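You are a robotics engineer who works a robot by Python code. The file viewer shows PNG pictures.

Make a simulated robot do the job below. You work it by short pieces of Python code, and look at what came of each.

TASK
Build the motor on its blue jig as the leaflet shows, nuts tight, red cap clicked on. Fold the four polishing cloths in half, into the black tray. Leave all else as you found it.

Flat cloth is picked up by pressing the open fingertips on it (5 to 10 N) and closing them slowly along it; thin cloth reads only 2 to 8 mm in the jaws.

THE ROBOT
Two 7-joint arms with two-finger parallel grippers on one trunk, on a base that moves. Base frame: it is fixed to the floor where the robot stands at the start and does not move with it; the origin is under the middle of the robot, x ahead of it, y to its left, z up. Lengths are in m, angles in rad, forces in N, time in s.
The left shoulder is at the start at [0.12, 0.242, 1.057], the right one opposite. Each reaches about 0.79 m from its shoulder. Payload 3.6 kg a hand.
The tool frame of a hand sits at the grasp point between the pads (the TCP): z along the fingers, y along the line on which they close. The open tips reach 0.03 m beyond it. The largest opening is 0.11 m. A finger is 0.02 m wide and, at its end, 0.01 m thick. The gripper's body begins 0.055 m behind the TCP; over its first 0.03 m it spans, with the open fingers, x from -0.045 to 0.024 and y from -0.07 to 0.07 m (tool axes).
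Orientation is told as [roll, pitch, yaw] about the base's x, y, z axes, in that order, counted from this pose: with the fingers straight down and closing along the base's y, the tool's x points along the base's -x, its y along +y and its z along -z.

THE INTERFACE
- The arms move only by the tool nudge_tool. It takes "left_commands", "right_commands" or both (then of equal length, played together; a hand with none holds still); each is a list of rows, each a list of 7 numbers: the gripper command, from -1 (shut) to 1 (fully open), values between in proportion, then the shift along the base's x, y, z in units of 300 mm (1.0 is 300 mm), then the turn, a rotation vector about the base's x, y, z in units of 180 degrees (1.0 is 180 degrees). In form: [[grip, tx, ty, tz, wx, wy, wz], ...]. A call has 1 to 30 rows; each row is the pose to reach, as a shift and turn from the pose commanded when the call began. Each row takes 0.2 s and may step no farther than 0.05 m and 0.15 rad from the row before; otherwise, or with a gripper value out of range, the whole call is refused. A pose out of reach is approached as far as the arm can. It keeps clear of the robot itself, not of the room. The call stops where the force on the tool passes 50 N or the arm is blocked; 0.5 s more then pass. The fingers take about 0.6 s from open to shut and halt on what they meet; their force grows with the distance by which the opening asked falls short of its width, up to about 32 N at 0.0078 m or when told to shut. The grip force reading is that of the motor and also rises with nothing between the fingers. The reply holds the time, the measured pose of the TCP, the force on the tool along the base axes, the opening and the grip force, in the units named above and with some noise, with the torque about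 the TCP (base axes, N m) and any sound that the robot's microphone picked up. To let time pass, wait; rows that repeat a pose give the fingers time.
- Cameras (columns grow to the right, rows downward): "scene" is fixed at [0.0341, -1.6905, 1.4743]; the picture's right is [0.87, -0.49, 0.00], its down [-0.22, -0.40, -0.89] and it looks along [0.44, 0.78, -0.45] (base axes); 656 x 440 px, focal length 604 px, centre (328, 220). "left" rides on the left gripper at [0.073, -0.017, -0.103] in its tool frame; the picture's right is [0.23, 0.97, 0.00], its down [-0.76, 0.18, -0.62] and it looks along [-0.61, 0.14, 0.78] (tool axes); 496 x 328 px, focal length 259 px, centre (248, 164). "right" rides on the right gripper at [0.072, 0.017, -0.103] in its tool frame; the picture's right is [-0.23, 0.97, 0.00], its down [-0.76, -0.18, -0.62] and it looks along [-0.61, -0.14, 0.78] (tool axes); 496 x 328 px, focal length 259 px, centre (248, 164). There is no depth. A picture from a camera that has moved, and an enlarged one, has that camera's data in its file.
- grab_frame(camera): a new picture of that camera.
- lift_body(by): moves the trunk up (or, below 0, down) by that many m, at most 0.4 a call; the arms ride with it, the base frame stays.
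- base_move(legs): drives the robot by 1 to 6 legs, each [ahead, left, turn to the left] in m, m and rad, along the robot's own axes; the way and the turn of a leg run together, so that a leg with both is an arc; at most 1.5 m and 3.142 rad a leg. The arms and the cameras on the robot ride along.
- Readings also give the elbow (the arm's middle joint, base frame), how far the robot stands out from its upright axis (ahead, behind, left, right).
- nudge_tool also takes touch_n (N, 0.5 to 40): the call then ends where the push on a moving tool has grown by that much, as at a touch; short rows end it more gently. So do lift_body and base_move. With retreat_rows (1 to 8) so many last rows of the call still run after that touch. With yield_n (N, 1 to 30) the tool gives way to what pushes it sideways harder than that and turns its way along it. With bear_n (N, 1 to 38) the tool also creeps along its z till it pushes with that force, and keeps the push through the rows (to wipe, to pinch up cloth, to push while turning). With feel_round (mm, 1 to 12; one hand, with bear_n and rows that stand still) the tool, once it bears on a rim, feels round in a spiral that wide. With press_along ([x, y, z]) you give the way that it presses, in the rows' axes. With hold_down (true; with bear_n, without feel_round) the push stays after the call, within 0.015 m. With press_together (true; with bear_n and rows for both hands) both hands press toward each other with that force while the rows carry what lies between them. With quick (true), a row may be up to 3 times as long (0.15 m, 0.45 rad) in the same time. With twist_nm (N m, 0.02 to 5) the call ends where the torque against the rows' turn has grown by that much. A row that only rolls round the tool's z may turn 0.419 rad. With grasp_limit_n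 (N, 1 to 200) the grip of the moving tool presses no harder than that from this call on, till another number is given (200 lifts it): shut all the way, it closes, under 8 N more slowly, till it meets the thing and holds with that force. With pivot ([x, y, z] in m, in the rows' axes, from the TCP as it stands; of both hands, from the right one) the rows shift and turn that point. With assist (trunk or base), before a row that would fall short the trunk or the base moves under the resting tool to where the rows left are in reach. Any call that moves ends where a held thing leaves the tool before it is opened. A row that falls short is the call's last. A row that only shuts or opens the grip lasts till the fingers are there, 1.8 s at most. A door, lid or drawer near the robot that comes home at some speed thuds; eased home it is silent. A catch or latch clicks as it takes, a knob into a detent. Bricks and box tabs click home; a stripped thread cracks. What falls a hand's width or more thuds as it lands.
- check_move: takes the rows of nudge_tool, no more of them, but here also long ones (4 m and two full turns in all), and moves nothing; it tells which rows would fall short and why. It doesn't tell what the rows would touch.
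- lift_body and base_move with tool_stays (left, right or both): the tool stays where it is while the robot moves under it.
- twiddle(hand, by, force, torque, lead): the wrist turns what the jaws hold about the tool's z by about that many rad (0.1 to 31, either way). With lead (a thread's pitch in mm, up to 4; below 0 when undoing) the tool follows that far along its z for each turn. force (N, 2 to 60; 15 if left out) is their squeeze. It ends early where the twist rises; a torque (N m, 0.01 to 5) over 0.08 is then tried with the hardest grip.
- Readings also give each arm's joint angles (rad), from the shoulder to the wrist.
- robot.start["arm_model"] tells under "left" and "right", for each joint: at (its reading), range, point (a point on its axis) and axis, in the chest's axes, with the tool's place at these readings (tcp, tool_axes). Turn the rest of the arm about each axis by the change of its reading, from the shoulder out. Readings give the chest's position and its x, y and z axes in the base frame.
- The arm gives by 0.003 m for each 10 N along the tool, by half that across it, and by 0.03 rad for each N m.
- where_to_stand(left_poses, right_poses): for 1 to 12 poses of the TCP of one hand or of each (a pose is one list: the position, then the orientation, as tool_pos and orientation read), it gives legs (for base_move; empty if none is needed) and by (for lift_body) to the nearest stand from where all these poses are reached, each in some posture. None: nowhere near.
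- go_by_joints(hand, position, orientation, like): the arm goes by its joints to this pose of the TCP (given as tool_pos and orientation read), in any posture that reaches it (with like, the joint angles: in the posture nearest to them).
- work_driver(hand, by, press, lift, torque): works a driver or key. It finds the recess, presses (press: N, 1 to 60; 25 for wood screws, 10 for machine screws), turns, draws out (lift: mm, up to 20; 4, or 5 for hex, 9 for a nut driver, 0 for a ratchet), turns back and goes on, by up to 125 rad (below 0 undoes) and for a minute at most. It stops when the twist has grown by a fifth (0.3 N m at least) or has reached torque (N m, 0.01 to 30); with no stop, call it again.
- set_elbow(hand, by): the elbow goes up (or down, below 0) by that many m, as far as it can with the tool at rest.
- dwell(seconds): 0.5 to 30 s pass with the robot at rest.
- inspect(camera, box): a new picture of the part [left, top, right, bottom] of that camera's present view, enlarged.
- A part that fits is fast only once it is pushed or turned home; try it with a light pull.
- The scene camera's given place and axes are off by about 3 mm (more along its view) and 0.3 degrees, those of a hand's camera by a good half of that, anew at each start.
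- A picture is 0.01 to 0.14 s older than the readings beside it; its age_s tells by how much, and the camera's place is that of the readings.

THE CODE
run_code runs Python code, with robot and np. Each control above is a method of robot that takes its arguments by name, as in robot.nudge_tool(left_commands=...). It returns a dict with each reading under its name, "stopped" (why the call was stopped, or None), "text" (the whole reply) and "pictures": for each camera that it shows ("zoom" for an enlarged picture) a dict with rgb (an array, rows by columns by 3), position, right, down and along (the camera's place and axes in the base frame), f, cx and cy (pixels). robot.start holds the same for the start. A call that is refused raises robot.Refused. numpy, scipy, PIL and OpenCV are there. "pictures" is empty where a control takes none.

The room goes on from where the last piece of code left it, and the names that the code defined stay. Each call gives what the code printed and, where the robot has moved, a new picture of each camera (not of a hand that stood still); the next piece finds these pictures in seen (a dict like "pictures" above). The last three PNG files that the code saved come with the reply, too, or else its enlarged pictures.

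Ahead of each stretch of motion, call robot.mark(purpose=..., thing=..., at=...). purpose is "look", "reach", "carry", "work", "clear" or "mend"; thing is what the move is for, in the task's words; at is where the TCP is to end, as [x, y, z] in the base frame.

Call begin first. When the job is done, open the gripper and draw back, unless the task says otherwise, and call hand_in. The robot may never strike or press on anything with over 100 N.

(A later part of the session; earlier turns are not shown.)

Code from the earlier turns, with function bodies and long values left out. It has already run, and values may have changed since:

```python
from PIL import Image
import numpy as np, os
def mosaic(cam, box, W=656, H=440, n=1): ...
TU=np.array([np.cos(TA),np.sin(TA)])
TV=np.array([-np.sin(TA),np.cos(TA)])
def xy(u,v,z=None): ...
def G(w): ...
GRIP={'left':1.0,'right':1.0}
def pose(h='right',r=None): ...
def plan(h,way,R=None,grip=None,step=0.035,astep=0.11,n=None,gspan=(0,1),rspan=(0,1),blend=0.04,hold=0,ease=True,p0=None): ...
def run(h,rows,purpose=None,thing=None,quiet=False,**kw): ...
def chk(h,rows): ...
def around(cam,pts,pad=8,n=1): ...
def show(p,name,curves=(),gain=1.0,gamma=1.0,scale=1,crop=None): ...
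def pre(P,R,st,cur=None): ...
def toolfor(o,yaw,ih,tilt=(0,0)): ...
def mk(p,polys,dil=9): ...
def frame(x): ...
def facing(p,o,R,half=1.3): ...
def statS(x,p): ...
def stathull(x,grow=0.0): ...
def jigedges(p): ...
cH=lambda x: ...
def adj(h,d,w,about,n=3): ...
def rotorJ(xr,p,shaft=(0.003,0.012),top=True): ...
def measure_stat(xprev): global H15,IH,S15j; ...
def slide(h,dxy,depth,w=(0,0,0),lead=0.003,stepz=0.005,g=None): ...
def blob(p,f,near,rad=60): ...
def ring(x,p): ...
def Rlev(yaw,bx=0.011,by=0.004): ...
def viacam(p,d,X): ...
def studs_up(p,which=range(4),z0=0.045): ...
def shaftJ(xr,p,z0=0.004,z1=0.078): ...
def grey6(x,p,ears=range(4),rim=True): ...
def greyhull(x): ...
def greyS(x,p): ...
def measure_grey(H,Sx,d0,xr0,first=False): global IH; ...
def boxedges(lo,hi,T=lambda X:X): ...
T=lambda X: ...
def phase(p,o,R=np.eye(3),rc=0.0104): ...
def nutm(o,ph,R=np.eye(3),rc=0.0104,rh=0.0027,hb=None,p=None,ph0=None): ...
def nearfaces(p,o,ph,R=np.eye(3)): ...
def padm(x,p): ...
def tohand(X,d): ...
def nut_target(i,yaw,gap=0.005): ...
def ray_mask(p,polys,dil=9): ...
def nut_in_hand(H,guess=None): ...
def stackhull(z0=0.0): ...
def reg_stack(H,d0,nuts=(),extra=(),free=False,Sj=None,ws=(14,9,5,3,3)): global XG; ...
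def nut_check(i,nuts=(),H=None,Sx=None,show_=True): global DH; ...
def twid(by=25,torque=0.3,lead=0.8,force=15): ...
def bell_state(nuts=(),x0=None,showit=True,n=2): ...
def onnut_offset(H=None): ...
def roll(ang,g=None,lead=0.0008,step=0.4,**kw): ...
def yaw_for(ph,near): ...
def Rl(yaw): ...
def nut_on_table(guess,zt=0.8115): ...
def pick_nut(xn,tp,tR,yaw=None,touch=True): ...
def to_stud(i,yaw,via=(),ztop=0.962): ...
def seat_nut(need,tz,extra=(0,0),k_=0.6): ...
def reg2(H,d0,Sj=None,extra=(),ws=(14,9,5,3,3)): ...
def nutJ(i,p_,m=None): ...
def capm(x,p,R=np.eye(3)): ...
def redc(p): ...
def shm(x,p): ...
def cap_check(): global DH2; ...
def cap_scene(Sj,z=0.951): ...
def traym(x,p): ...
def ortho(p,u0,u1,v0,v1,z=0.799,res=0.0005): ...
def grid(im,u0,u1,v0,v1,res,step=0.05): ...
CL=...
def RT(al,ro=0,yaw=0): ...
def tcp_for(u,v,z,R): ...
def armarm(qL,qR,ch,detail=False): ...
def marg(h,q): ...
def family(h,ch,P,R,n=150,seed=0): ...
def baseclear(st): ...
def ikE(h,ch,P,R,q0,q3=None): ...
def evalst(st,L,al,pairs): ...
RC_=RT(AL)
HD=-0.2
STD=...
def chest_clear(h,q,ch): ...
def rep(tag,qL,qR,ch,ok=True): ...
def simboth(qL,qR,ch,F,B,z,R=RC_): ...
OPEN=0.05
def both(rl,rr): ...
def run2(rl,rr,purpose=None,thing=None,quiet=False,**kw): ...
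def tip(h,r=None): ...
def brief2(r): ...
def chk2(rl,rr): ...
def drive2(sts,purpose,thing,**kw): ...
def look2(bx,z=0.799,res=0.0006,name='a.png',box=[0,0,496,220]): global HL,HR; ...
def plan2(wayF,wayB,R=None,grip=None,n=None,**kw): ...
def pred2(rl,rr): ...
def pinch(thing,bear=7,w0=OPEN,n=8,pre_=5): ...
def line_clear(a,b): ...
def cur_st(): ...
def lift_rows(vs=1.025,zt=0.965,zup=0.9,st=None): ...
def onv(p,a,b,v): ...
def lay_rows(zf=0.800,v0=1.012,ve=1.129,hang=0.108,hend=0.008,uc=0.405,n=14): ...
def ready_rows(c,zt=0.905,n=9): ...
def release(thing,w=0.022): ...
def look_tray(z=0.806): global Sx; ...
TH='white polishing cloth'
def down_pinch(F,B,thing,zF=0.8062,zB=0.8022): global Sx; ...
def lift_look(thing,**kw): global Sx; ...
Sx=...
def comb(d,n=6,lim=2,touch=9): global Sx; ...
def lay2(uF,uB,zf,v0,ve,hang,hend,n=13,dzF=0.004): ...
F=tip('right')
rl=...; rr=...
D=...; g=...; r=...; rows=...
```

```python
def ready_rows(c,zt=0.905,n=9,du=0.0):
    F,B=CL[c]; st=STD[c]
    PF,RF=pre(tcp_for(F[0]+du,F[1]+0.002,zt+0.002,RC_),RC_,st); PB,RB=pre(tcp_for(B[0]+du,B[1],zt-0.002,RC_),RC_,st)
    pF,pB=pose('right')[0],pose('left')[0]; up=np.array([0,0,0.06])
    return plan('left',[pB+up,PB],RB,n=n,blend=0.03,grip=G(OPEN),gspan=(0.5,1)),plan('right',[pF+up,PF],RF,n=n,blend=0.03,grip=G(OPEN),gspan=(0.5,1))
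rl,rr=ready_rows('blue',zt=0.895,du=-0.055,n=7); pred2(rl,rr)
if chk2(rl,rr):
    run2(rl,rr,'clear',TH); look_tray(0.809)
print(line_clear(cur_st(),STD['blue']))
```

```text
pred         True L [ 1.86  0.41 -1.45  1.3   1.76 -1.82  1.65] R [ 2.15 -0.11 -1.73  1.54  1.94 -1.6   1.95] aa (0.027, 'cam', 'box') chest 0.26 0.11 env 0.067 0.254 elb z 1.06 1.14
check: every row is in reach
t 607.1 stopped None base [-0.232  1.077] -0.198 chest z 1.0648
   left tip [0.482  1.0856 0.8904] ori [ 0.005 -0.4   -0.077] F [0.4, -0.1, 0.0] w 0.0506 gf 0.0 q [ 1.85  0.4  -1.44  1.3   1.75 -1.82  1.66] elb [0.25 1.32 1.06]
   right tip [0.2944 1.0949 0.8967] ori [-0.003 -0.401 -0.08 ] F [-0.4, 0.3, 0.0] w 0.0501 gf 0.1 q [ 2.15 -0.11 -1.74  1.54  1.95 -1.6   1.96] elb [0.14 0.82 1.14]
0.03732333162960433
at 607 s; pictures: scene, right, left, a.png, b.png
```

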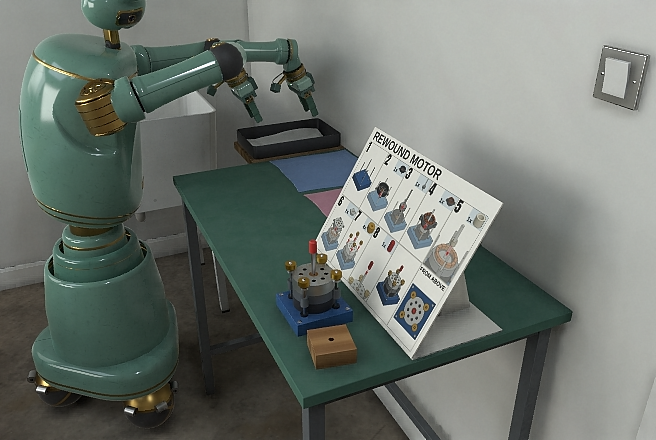

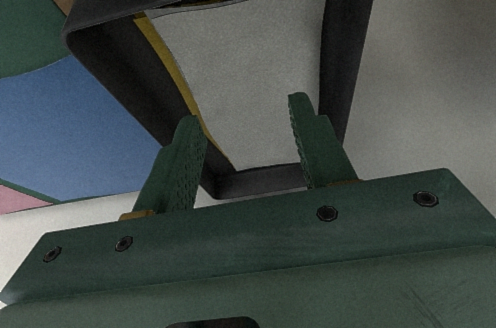

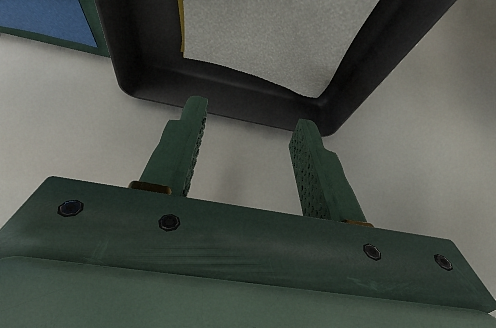

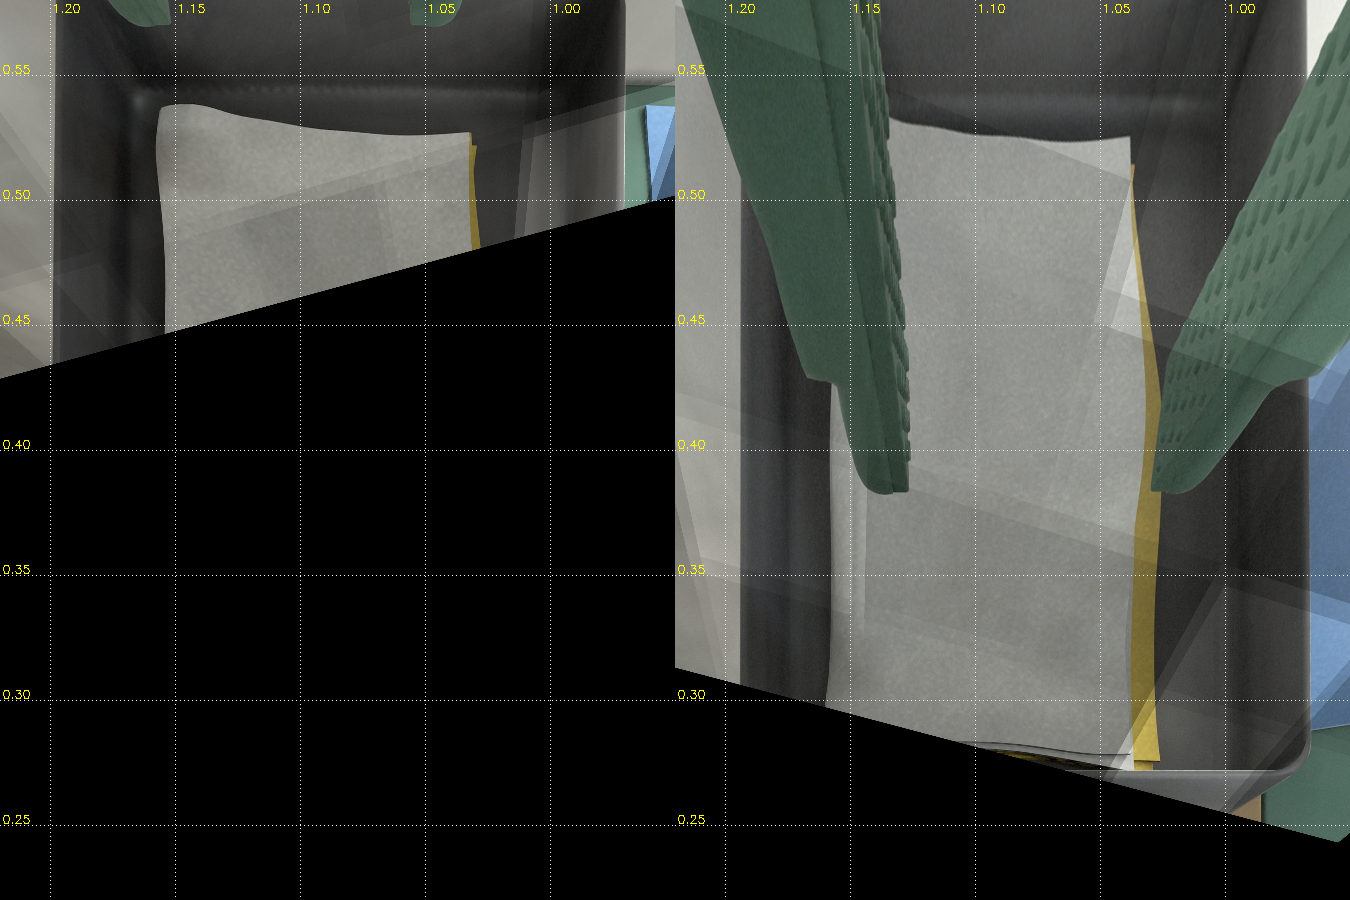

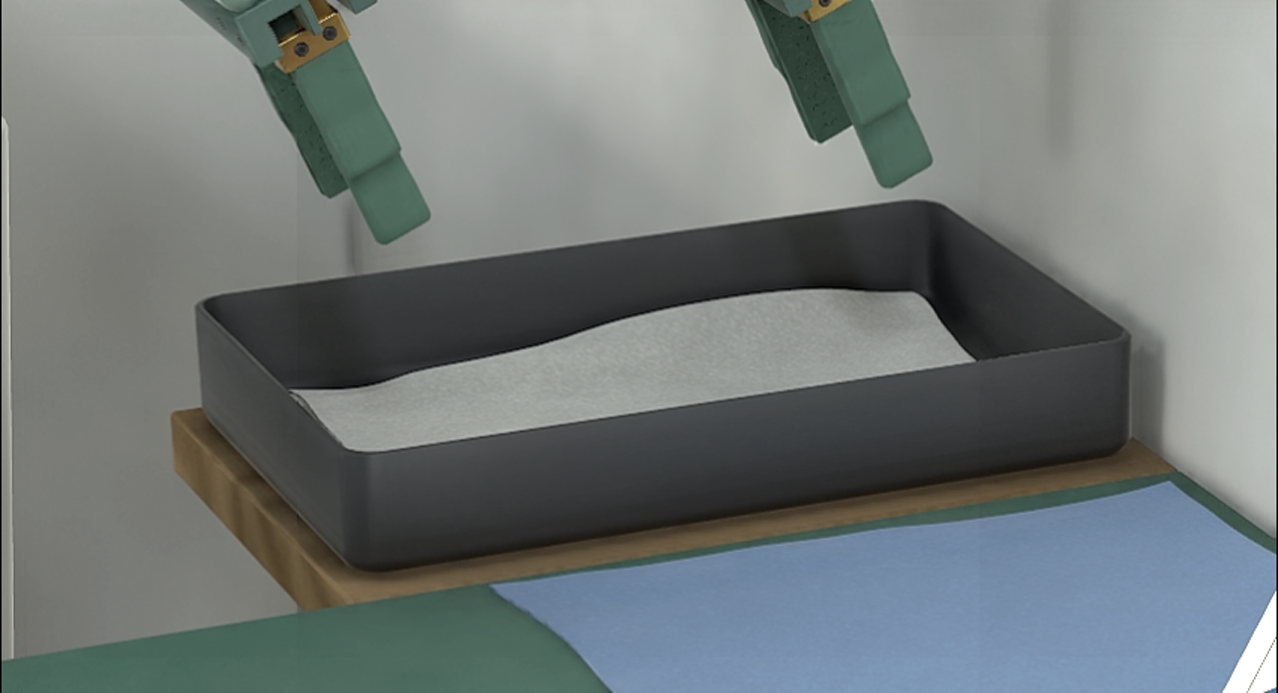

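```python
TH='blue polishing cloth'
r=drive2([STD['blue']],'reach',TH)
look2((0.26,0.58,0.66,1.04),res=0.0005)
```

```text
t 609.5 stopped None base [-0.255  0.825] -0.203 chest z 1.0647
   left tip [0.4577 0.8301 0.8901] ori [ 0.003 -0.399 -0.08 ] F [0.2, 0.1, -0.1] w 0.0506 gf 0.1 q [ 1.85  0.4  -1.44  1.3   1.75 -1.82  1.66] elb [0.22 1.07 1.06]
   right tip [0.2704 0.8404 0.8963] ori [-0.003 -0.401 -0.084] F [-0.5, 0.1, 0.2] w 0.0501 gf 0.0 q [ 2.15 -0.11 -1.74  1.54  1.94 -1.6   1.96] elb [0.11 0.57 1.15]
at 609 s; pictures: scene, right, left, a.png
```

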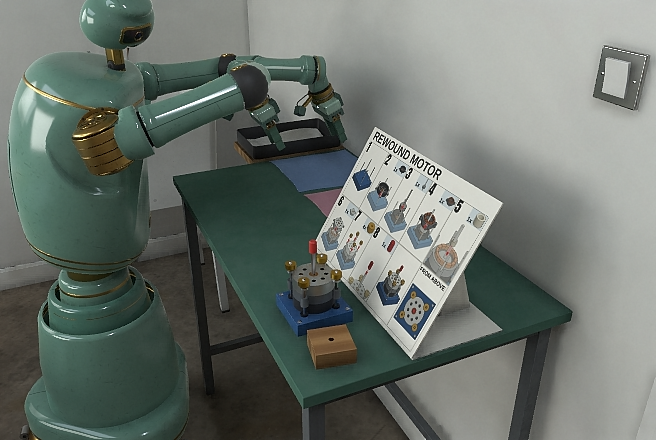

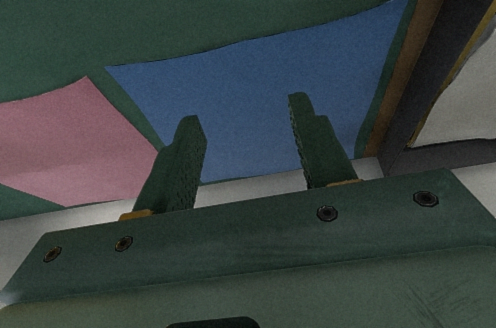

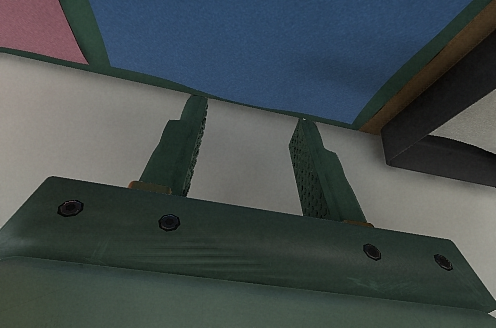

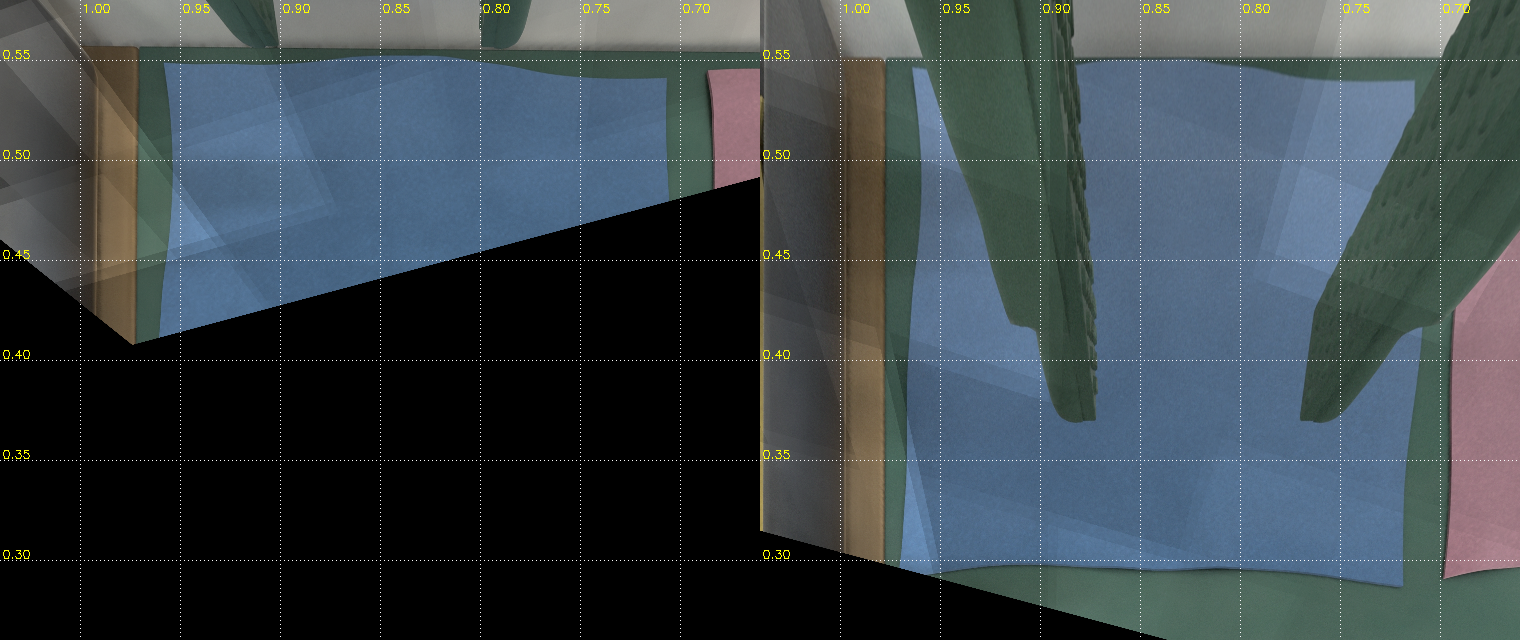

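```python
def pinch(thing,bear=7,w0=OPEN,pre_=4):
    gs=[G(w0)]*pre_+[G(w) for w in np.linspace(w0,0.0125,7)[1:]]+[-1.0,-1.0]
    rows=[[float(g),0,0,0,0,0,0] for g in gs]
    return run2(rows,rows,'work',thing,bear_n=bear,press_along=[0,0,-1])
def look_pinch():
    global Sx
    F,B=tip('right'),tip('left')
    Sx=around('scene',[xy(u,v,z) for u in (F[0]-0.05,B[0]+0.05) for v in (F[1]-0.13,F[1]+0.13) for z in (0.8,0.86)],n=2); show(Sx,'b.png',gain=1.3,gamma=0.9,scale=1.5)
    A=mosaic('right',[165,25,320,175],n=1); B_=mosaic('left',[175,0,330,150],n=1)
    Image.fromarray(np.hstack([np.clip(255*(p_['rgb']/255.*1.7)**0.8,0,255).astype(np.uint8)[:900,:930] for p_ in (B_,A)])[::1]).resize((1395,675)).save('a.png')
def down_pinch(F,B,thing,zF=0.8062,zB=0.8022):
    rl,rr=plan2([(*F,0.83),(*F,zF)],[(*B,0.826),(*B,zB)],step=0.025,blend=0.02); pred2(rl,rr)
    if not chk2(rl,rr): return
    r=run2(rl,rr,'reach',thing)
    if r['stopped']: return
    r=pinch(thing); look_pinch()
down_pinch((0.326,0.843),(0.514,0.8305),TH)
```

```text
pred         True L [ 1.7   0.26 -1.43  0.9   1.54 -1.54  1.34] R [ 1.91 -0.19 -1.81  1.26  1.73 -1.46  1.76] aa (0.03, 'cam', 'box') chest 0.26 0.15 env 0.035 0.197 elb z 1.02 1.07
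check: every row is in reach
t 611.1 stopped None base [-0.255  0.825] -0.203 chest z 1.0647
   left tip [0.5135 0.8301 0.8022] ori [ 0.003 -0.399 -0.08 ] F [0.1, -0.1, 0.2] w 0.0506 gf 0.1 q [ 1.7   0.26 -1.42  0.9   1.53 -1.55  1.34] elb [0.22 1.02 1.02]
   right tip [0.3259 0.8423 0.8059] ori [-0.004 -0.398 -0.077] F [-0.5, 0.3, 0.4] w 0.0501 gf 0.1 q [ 1.91 -0.19 -1.81  1.26  1.73 -1.46  1.76] elb [0.12 0.59 1.07]
t 618.6 stopped None base [-0.255  0.825] -0.203 chest z 1.0651
   left tip [0.5131 0.8291 0.8014] ori [-0.001 -0.399 -0.078] F [-0.9, -0.7, 6.4] w 0.003 gf 4.3 q [ 1.69  0.25 -1.41  0.89  1.53 -1.54  1.33] elb [0.22 1.02 1.01]
   right tip [0.3251 0.8429 0.8051] ori [-0.003 -0.405 -0.08 ] F [0.0, -0.1, 7.3] w 0.0028 gf 4.6 q [ 1.91 -0.19 -1.82  1.26  1.72 -1.47  1.77] elb [0.12 0.59 1.07]
at 619 s; pictures: scene, right, left, b.png, a.png
```

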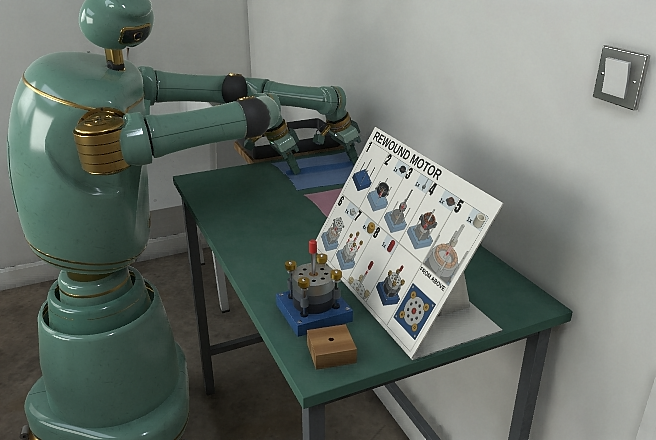

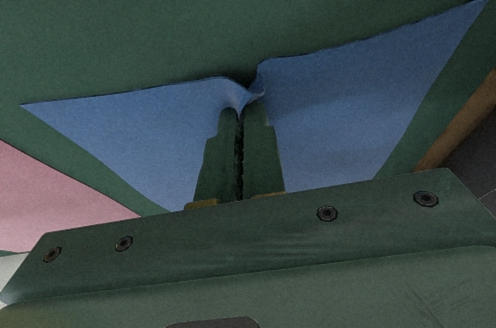

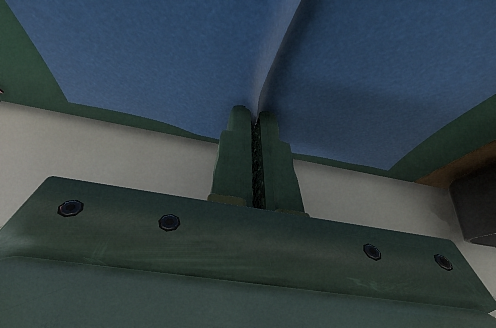

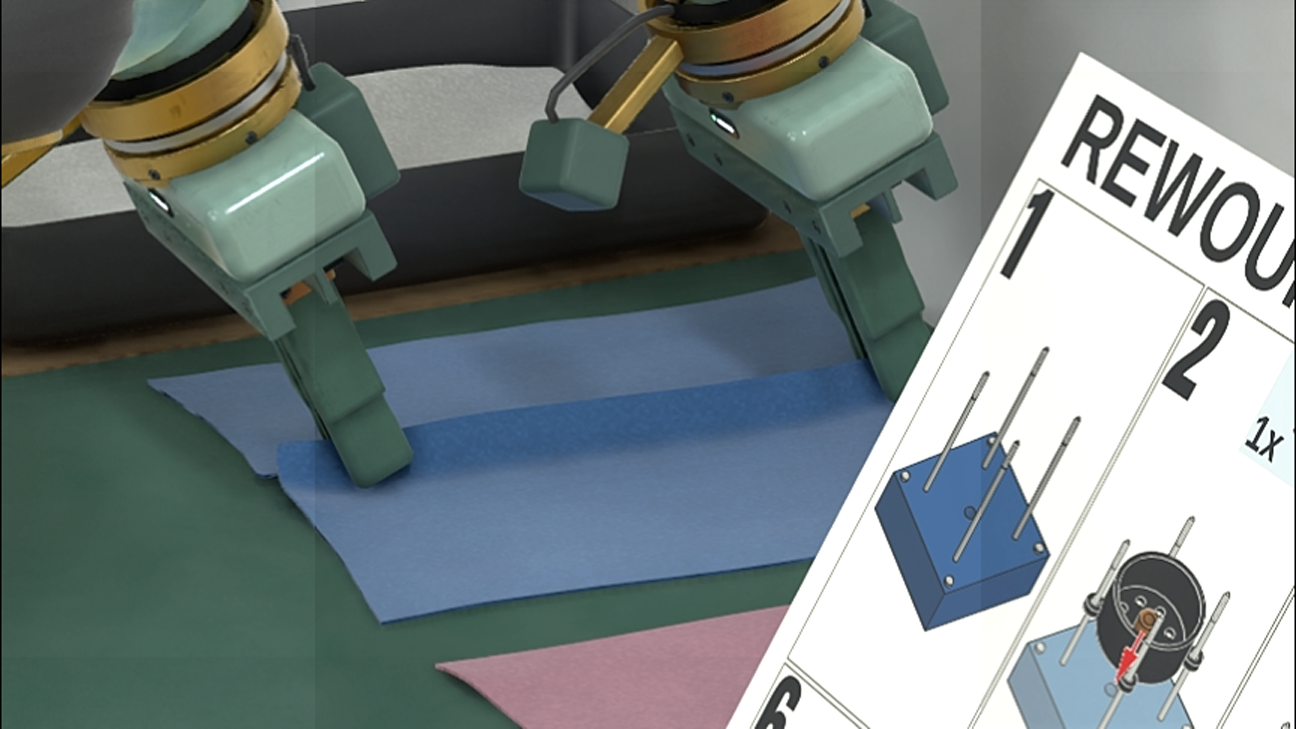

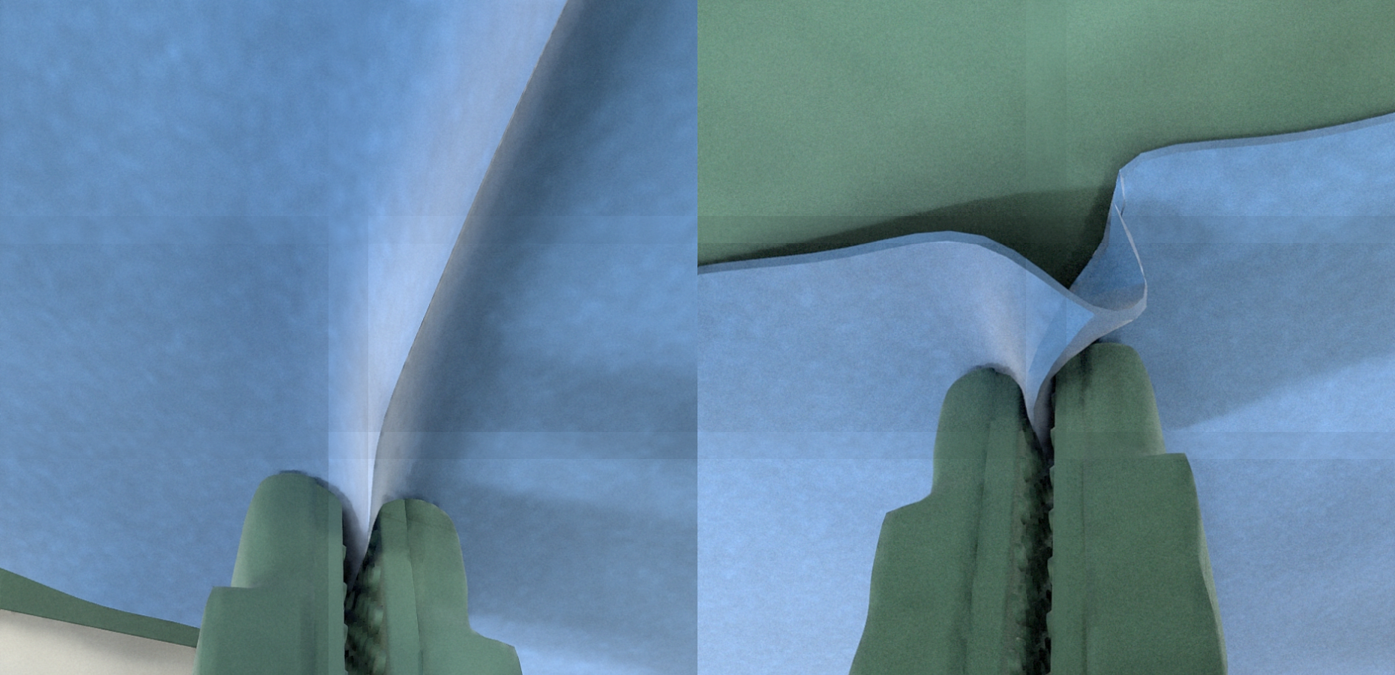

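```python
rows=[[-1.0,0,0,z/.3,0,0,0] for z in (0.004,0.012,0.022)]
r=run2(rows,rows,'work',TH); look_pinch()
```

```text
t 619.8 stopped None base [-0.255  0.825] -0.203 chest z 1.0647
   left tip [0.5131 0.8301 0.819 ] ori [ 0.002 -0.396 -0.081] F [0.1, -0.1, -0.1] w 0.0021 gf 32.2 q [ 1.72  0.26 -1.4   0.91  1.56 -1.59  1.35] elb [0.22 1.02 1.02]
   right tip [0.3255 0.8426 0.8243] ori [-0.005 -0.401 -0.079] F [-0.2, 0.2, 0.0] w 0.0025 gf 3.8 q [ 1.94 -0.19 -1.79  1.27  1.77 -1.5   1.77] elb [0.12 0.59 1.08]
at 620 s; pictures: scene, right, left, b.png, a.png
```

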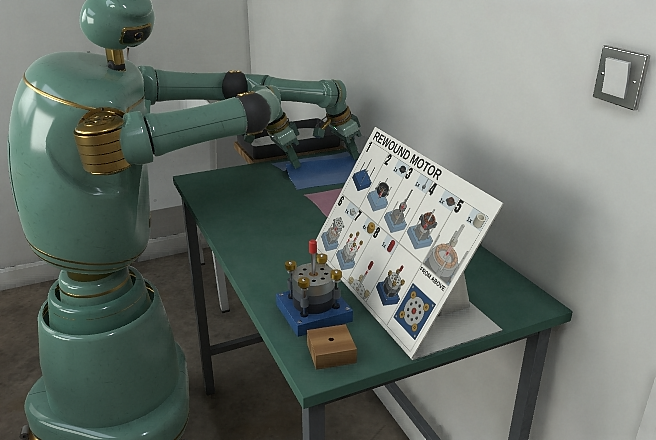

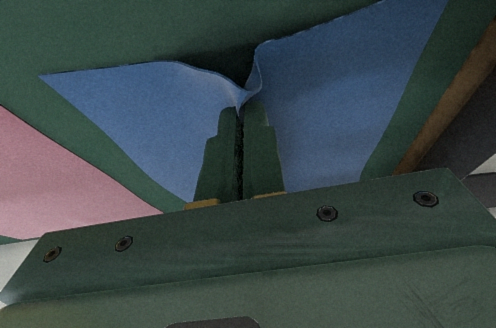

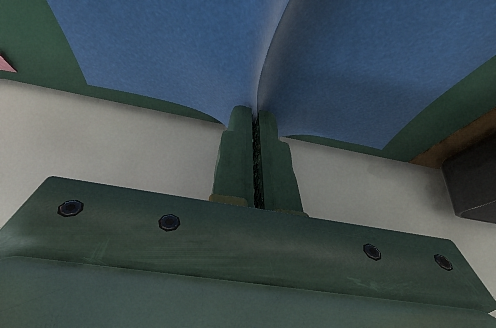

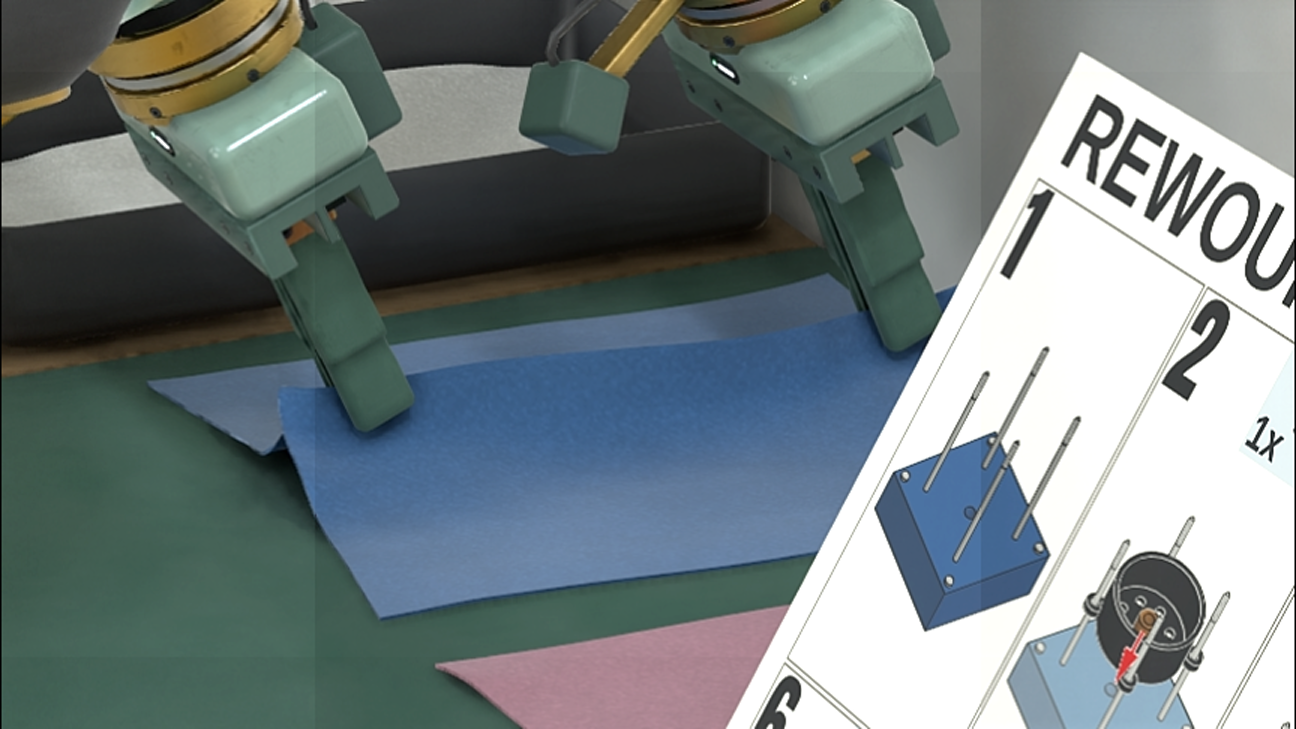

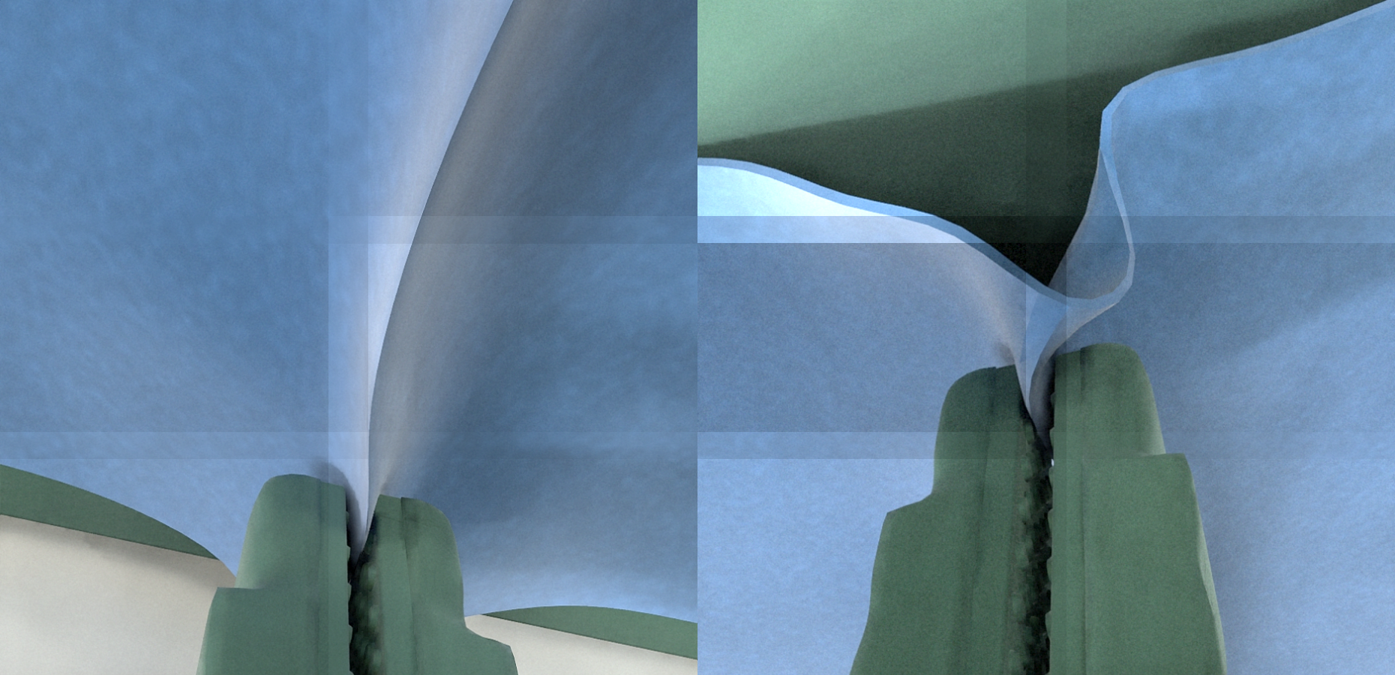

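```python
def lift_rows(vs=1.012,zt=0.968,zup=0.9,st=None,uc=0.405,n=11):
    st=STD['tray'] if st is None else st
    tF,tB=tip('right'),tip('left'); span=np.hypot(tB[0]-tF[0],(tB[1]+0.004)-tF[1])-0.0005
    PF,RF=pre(tcp_for(uc-span/2,vs+0.002,zt+0.002,RC_),RC_,st); PB,RB=pre(tcp_for(uc+span/2,vs-0.002,zt-0.002,RC_),RC_,st)
    pF,pB=pose('right')[0],pose('left')[0]; dz=zup-tB[2]
    return plan('left',[pB+[0,0,dz],PB],RB,n=n,blend=0.04),plan('right',[pF+[0,0,dz],PF],RF,n=n,blend=0.04)
lift_look(TH)
```

```text
pred         True L [ 1.97  0.09 -1.36  0.88  1.82 -1.94  1.59] R [ 2.25  0.14 -1.65  1.65  2.09 -1.7   1.84] aa (0.026, 'cam', 'box') chest 0.23 0.12 env 0.080 0.227 elb z 1.10 1.18
check: every row is in reach
t 622.5 stopped None base [-0.255  0.825] -0.203 chest z 1.0647
   left tip [0.4693 0.7529 0.9659] ori [-0.002 -0.403 -0.077] F [-0.1, 0.1, 0.0] w 0.0021 gf 31.9 q [ 1.96  0.09 -1.33  0.89  1.79 -1.95  1.59] elb [0.21 0.97 1.1 ]
   right tip [0.2809 0.7576 0.9706] ori [ 0.005 -0.4   -0.08 ] F [0.1, 0.2, 0.1] w 0.0025 gf 4.2 q [ 2.24  0.14 -1.64  1.65  2.09 -1.7   1.84] elb [0.09 0.49 1.18]
at 624 s; pictures: scene, right, left, b.png, a.png
```

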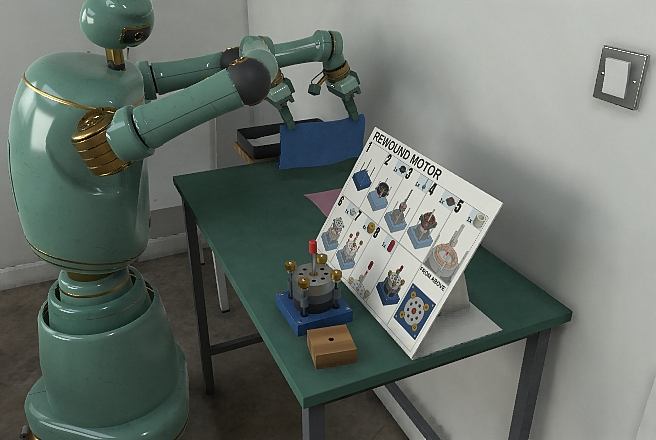

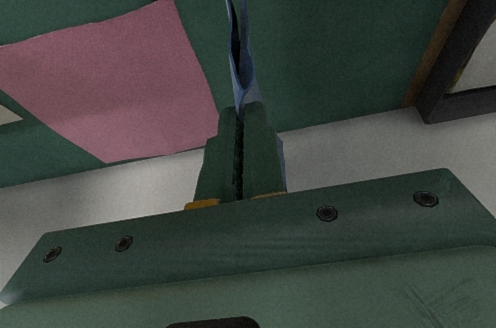

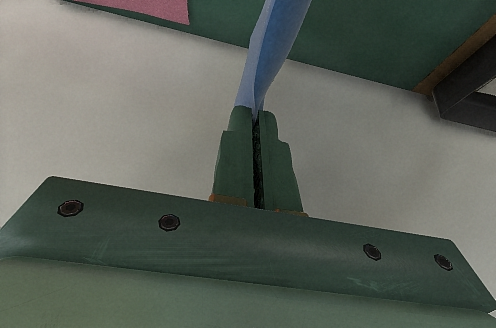

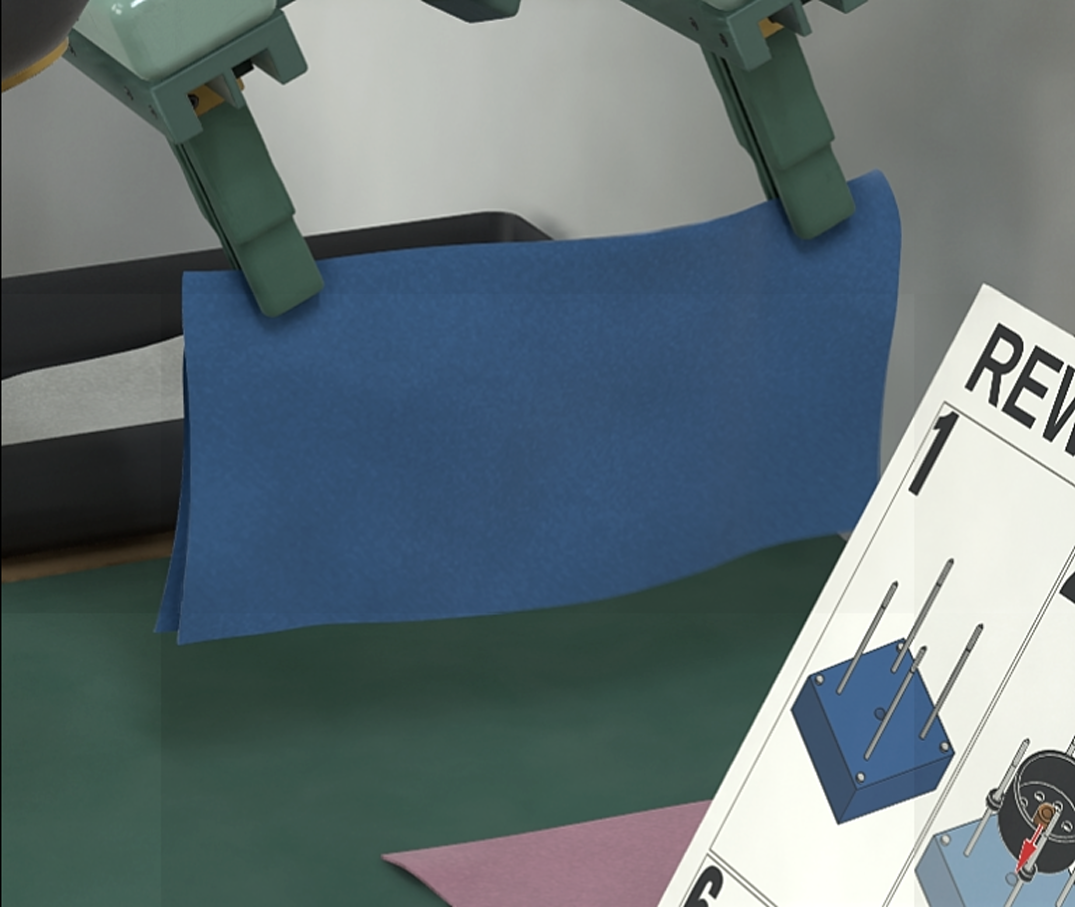

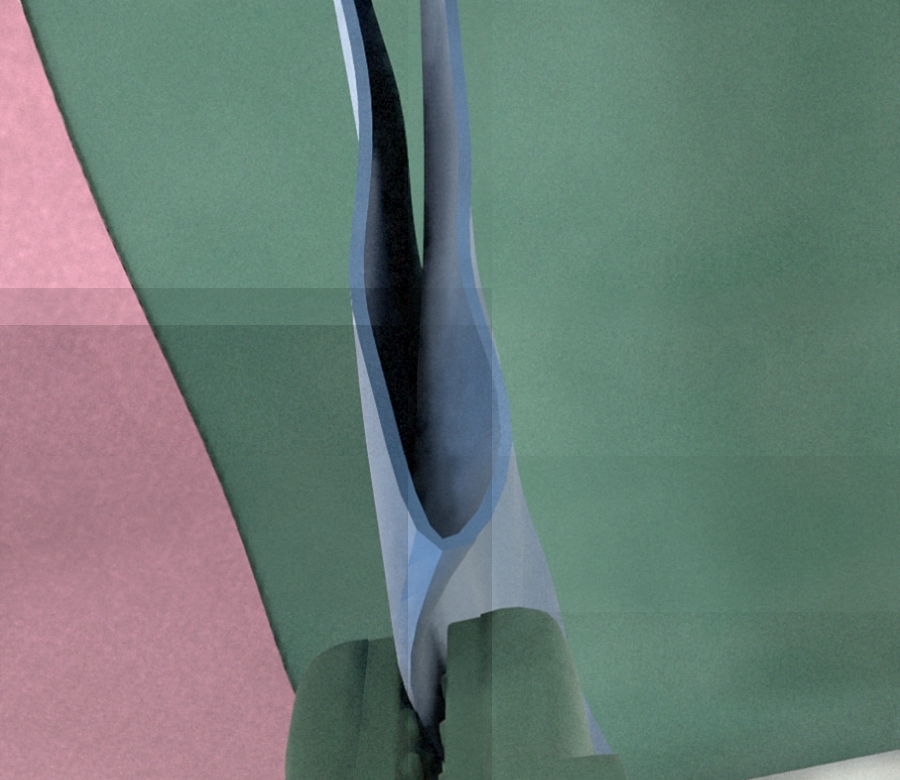

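```python
r=drive2([STD['tray']],'carry',TH)
if not r['stopped']:
    F,B=tip('right'),tip('left'); sp=B[0]-F[0]
    rl,rr=lay2(0.406-sp/2,0.406+sp/2,0.804,1.011,1.119,0.107,0.021,n=13); pred2(rl,rr)
    if chk2(rl,rr):
        r=run2(rl,rr,'carry',TH); look_tray(0.811)
```

```text
t 626.3 stopped None base [-0.227  1.077] -0.204 chest z 1.0647
   left tip [0.4999 1.0056 0.9655] ori [ 0.    -0.403 -0.079] F [0.2, 0.0, -0.2] w 0.0021 gf 32.3 q [ 1.96  0.09 -1.33  0.89  1.79 -1.96  1.6 ] elb [0.24 1.23 1.1 ]
   right tip [0.3122 1.01   0.9702] ori [ 0.005 -0.398 -0.08 ] F [-0.3, 0.1, 0.0] w 0.0025 gf 4.0 q [ 2.24  0.14 -1.64  1.65  2.09 -1.7   1.84] elb [0.12 0.74 1.18]
pred         True L [ 1.68  0.49 -1.38  1.32  1.58 -1.72  1.56] R [ 1.98 -0.22 -1.79  1.4   1.78 -1.55  1.94] aa (0.026, 'cam', 'box') chest 0.27 0.13 env 0.048 0.236 elb z 1.02 1.09
check: every row is in reach
t 629.7 stopped None base [-0.227  1.077] -0.202 chest z 1.0649
   left tip [0.4996 1.1195 0.8253] ori [-0.005 -0.403 -0.077] F [0.1, -0.1, -0.2] w 0.0021 gf 31.9 q [ 1.67  0.49 -1.36  1.33  1.57 -1.73  1.56] elb [0.24 1.35 1.01]
   right tip [0.3118 1.1235 0.829 ] ori [ 0.    -0.403 -0.08 ] F [-0.4, 0.1, 0.1] w 0.0025 gf 4.5 q [ 1.98 -0.22 -1.79  1.4   1.78 -1.54  1.95] elb [0.15 0.85 1.09]
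at 630 s; pictures: scene, right, left, a.png, b.png
```

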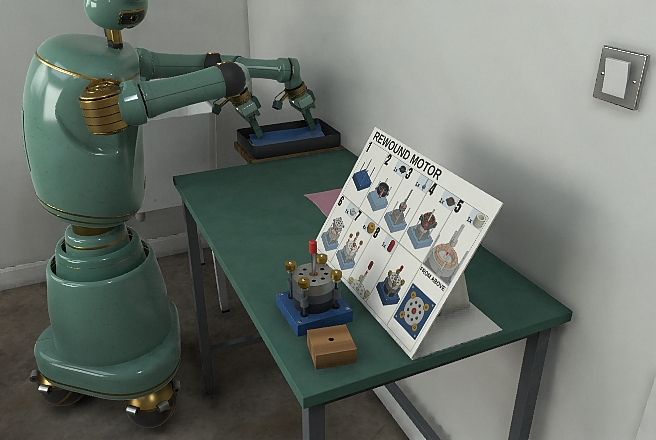

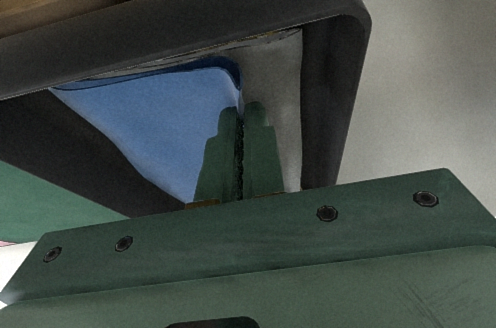

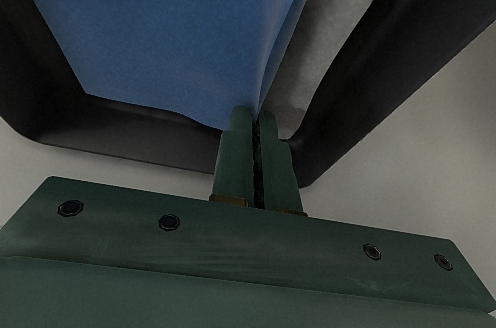

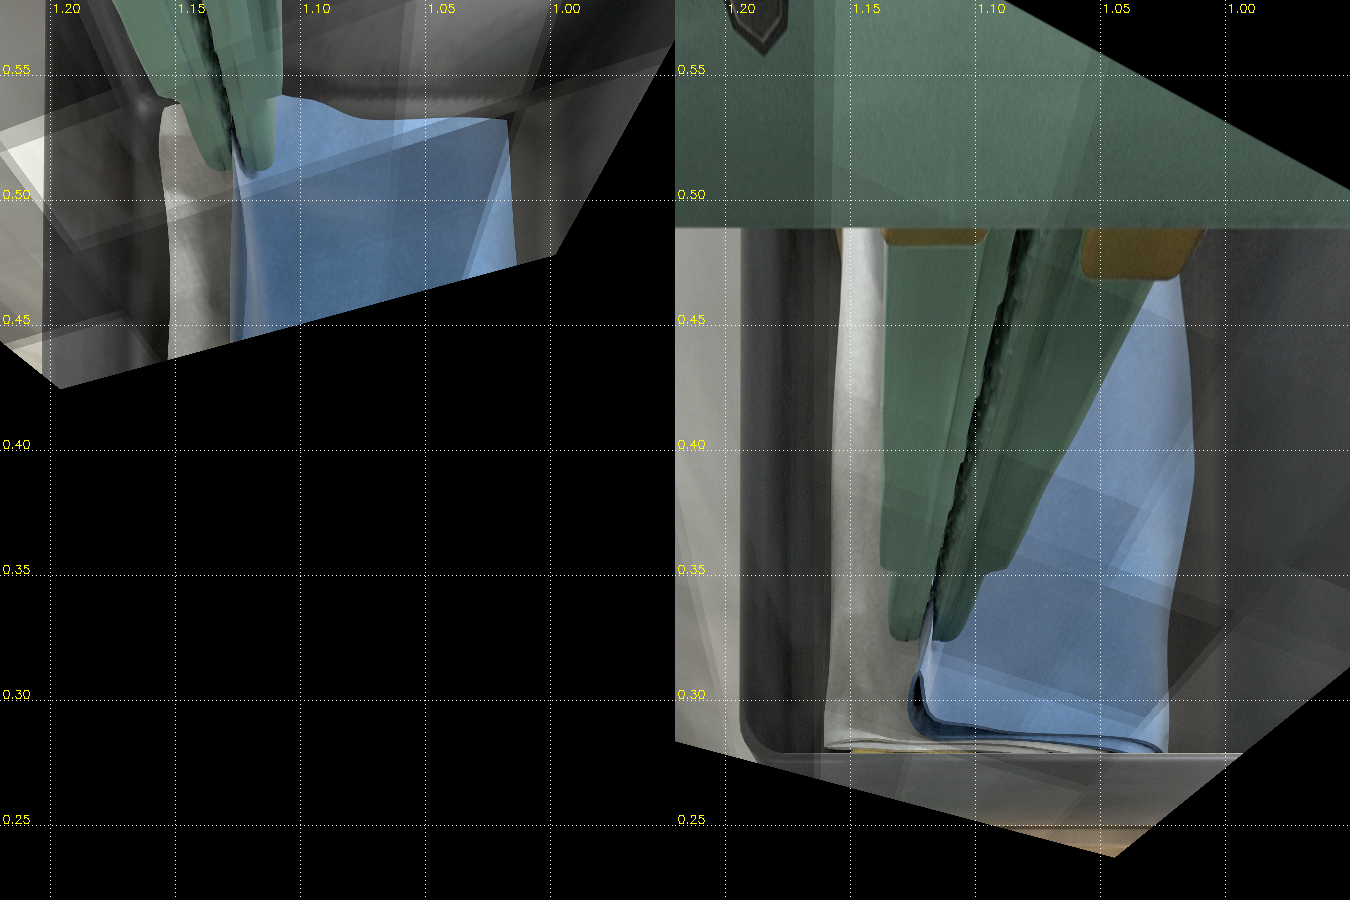

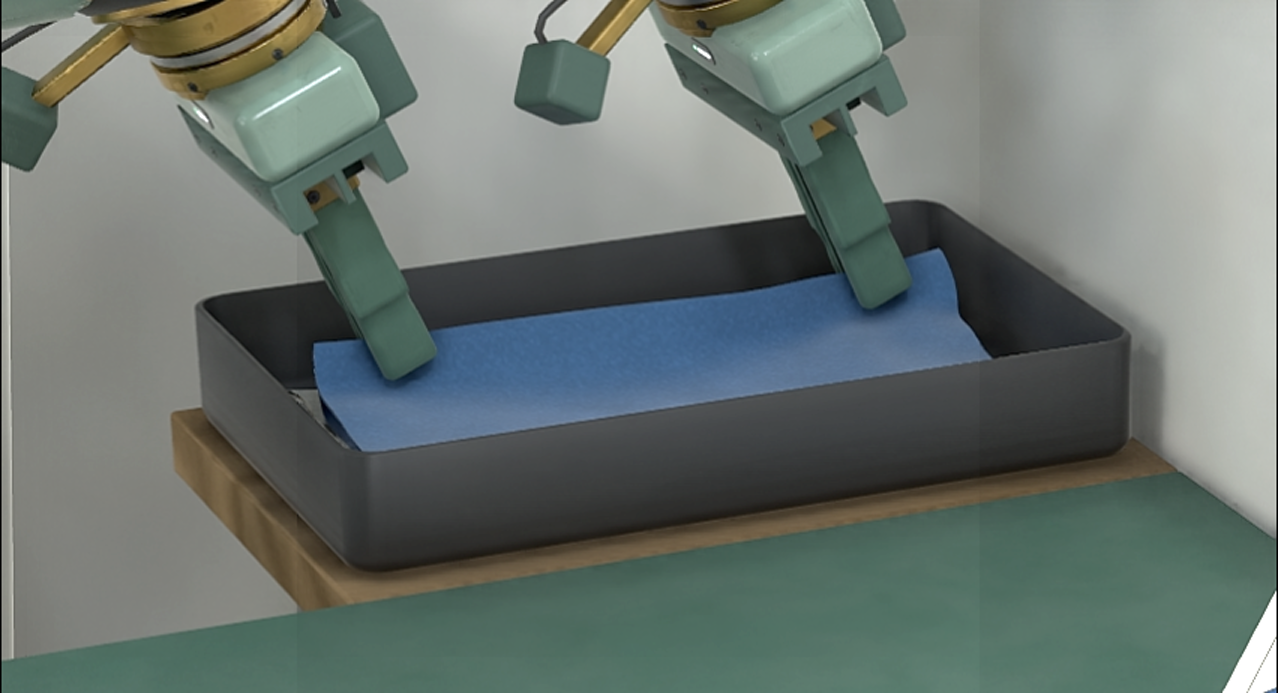

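```python
STD['pink']=(-0.26,0.565,HD)
def ready_rows(c,zt=0.905,n=9,du=0.0):
    F,B=CL[c]; st=STD[c]
    PF,RF=pre(tcp_for(F[0]+du,F[1]+0.002,zt+0.002,RC_),RC_,st); PB,RB=pre(tcp_for(B[0]+du,B[1],zt-0.002,RC_),RC_,st)
    pF,pB=pose('right')[0],pose('left')[0]; up=np.array([0,0,0.05])+0.008*np.r_[TV,0]
    return plan('left',[pB+up,PB],RB,n=n,blend=0.02,grip=G(OPEN),gspan=(0.5,1)),plan('right',[pF+up,PF],RF,n=n,blend=0.02,grip=G(OPEN),gspan=(0.5,1))
release(TH)
rl,rr=ready_rows('pink',zt=0.895,du=-0.06,n=8); pred2(rl,rr)
if chk2(rl,rr):
    run2(rl,rr,'clear',TH); look_tray(0.812)
print(line_clear(cur_st(),STD['pink']),line_clear(cur_st(),(-0.262,0.95,HD)),line_clear((-0.262,0.95,HD),STD['pink']))
```

```text
pred         True L [ 1.81  0.37 -1.36  1.29  1.73 -1.89  1.68] R [ 2.13 -0.07 -1.71  1.59  1.93 -1.63  1.97] aa (0.028, 'cam', 'box') chest 0.25 0.11 env 0.063 0.250 elb z 1.05 1.14
check: every row is in reach
t 632.3 stopped None base [-0.227  1.077] -0.202 chest z 1.0649
   left tip [0.485  1.0727 0.8931] ori [-0.003 -0.4   -0.086] F [0.0, 0.0, -0.1] w 0.0497 gf 0.0 q [ 1.8   0.38 -1.35  1.3   1.72 -1.89  1.68] elb [0.25 1.32 1.05]
   right tip [0.298  1.0819 0.8965] ori [-0.005 -0.399 -0.075] F [-0.5, 0.3, 0.2] w 0.0501 gf 0.0 q [ 2.13 -0.07 -1.72  1.59  1.93 -1.63  1.97] elb [0.14 0.81 1.14]
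0.027504740601839064 0.049848767569906825 0.04994760131193934
at 632 s; pictures: scene, right, left, a.png, b.png
```

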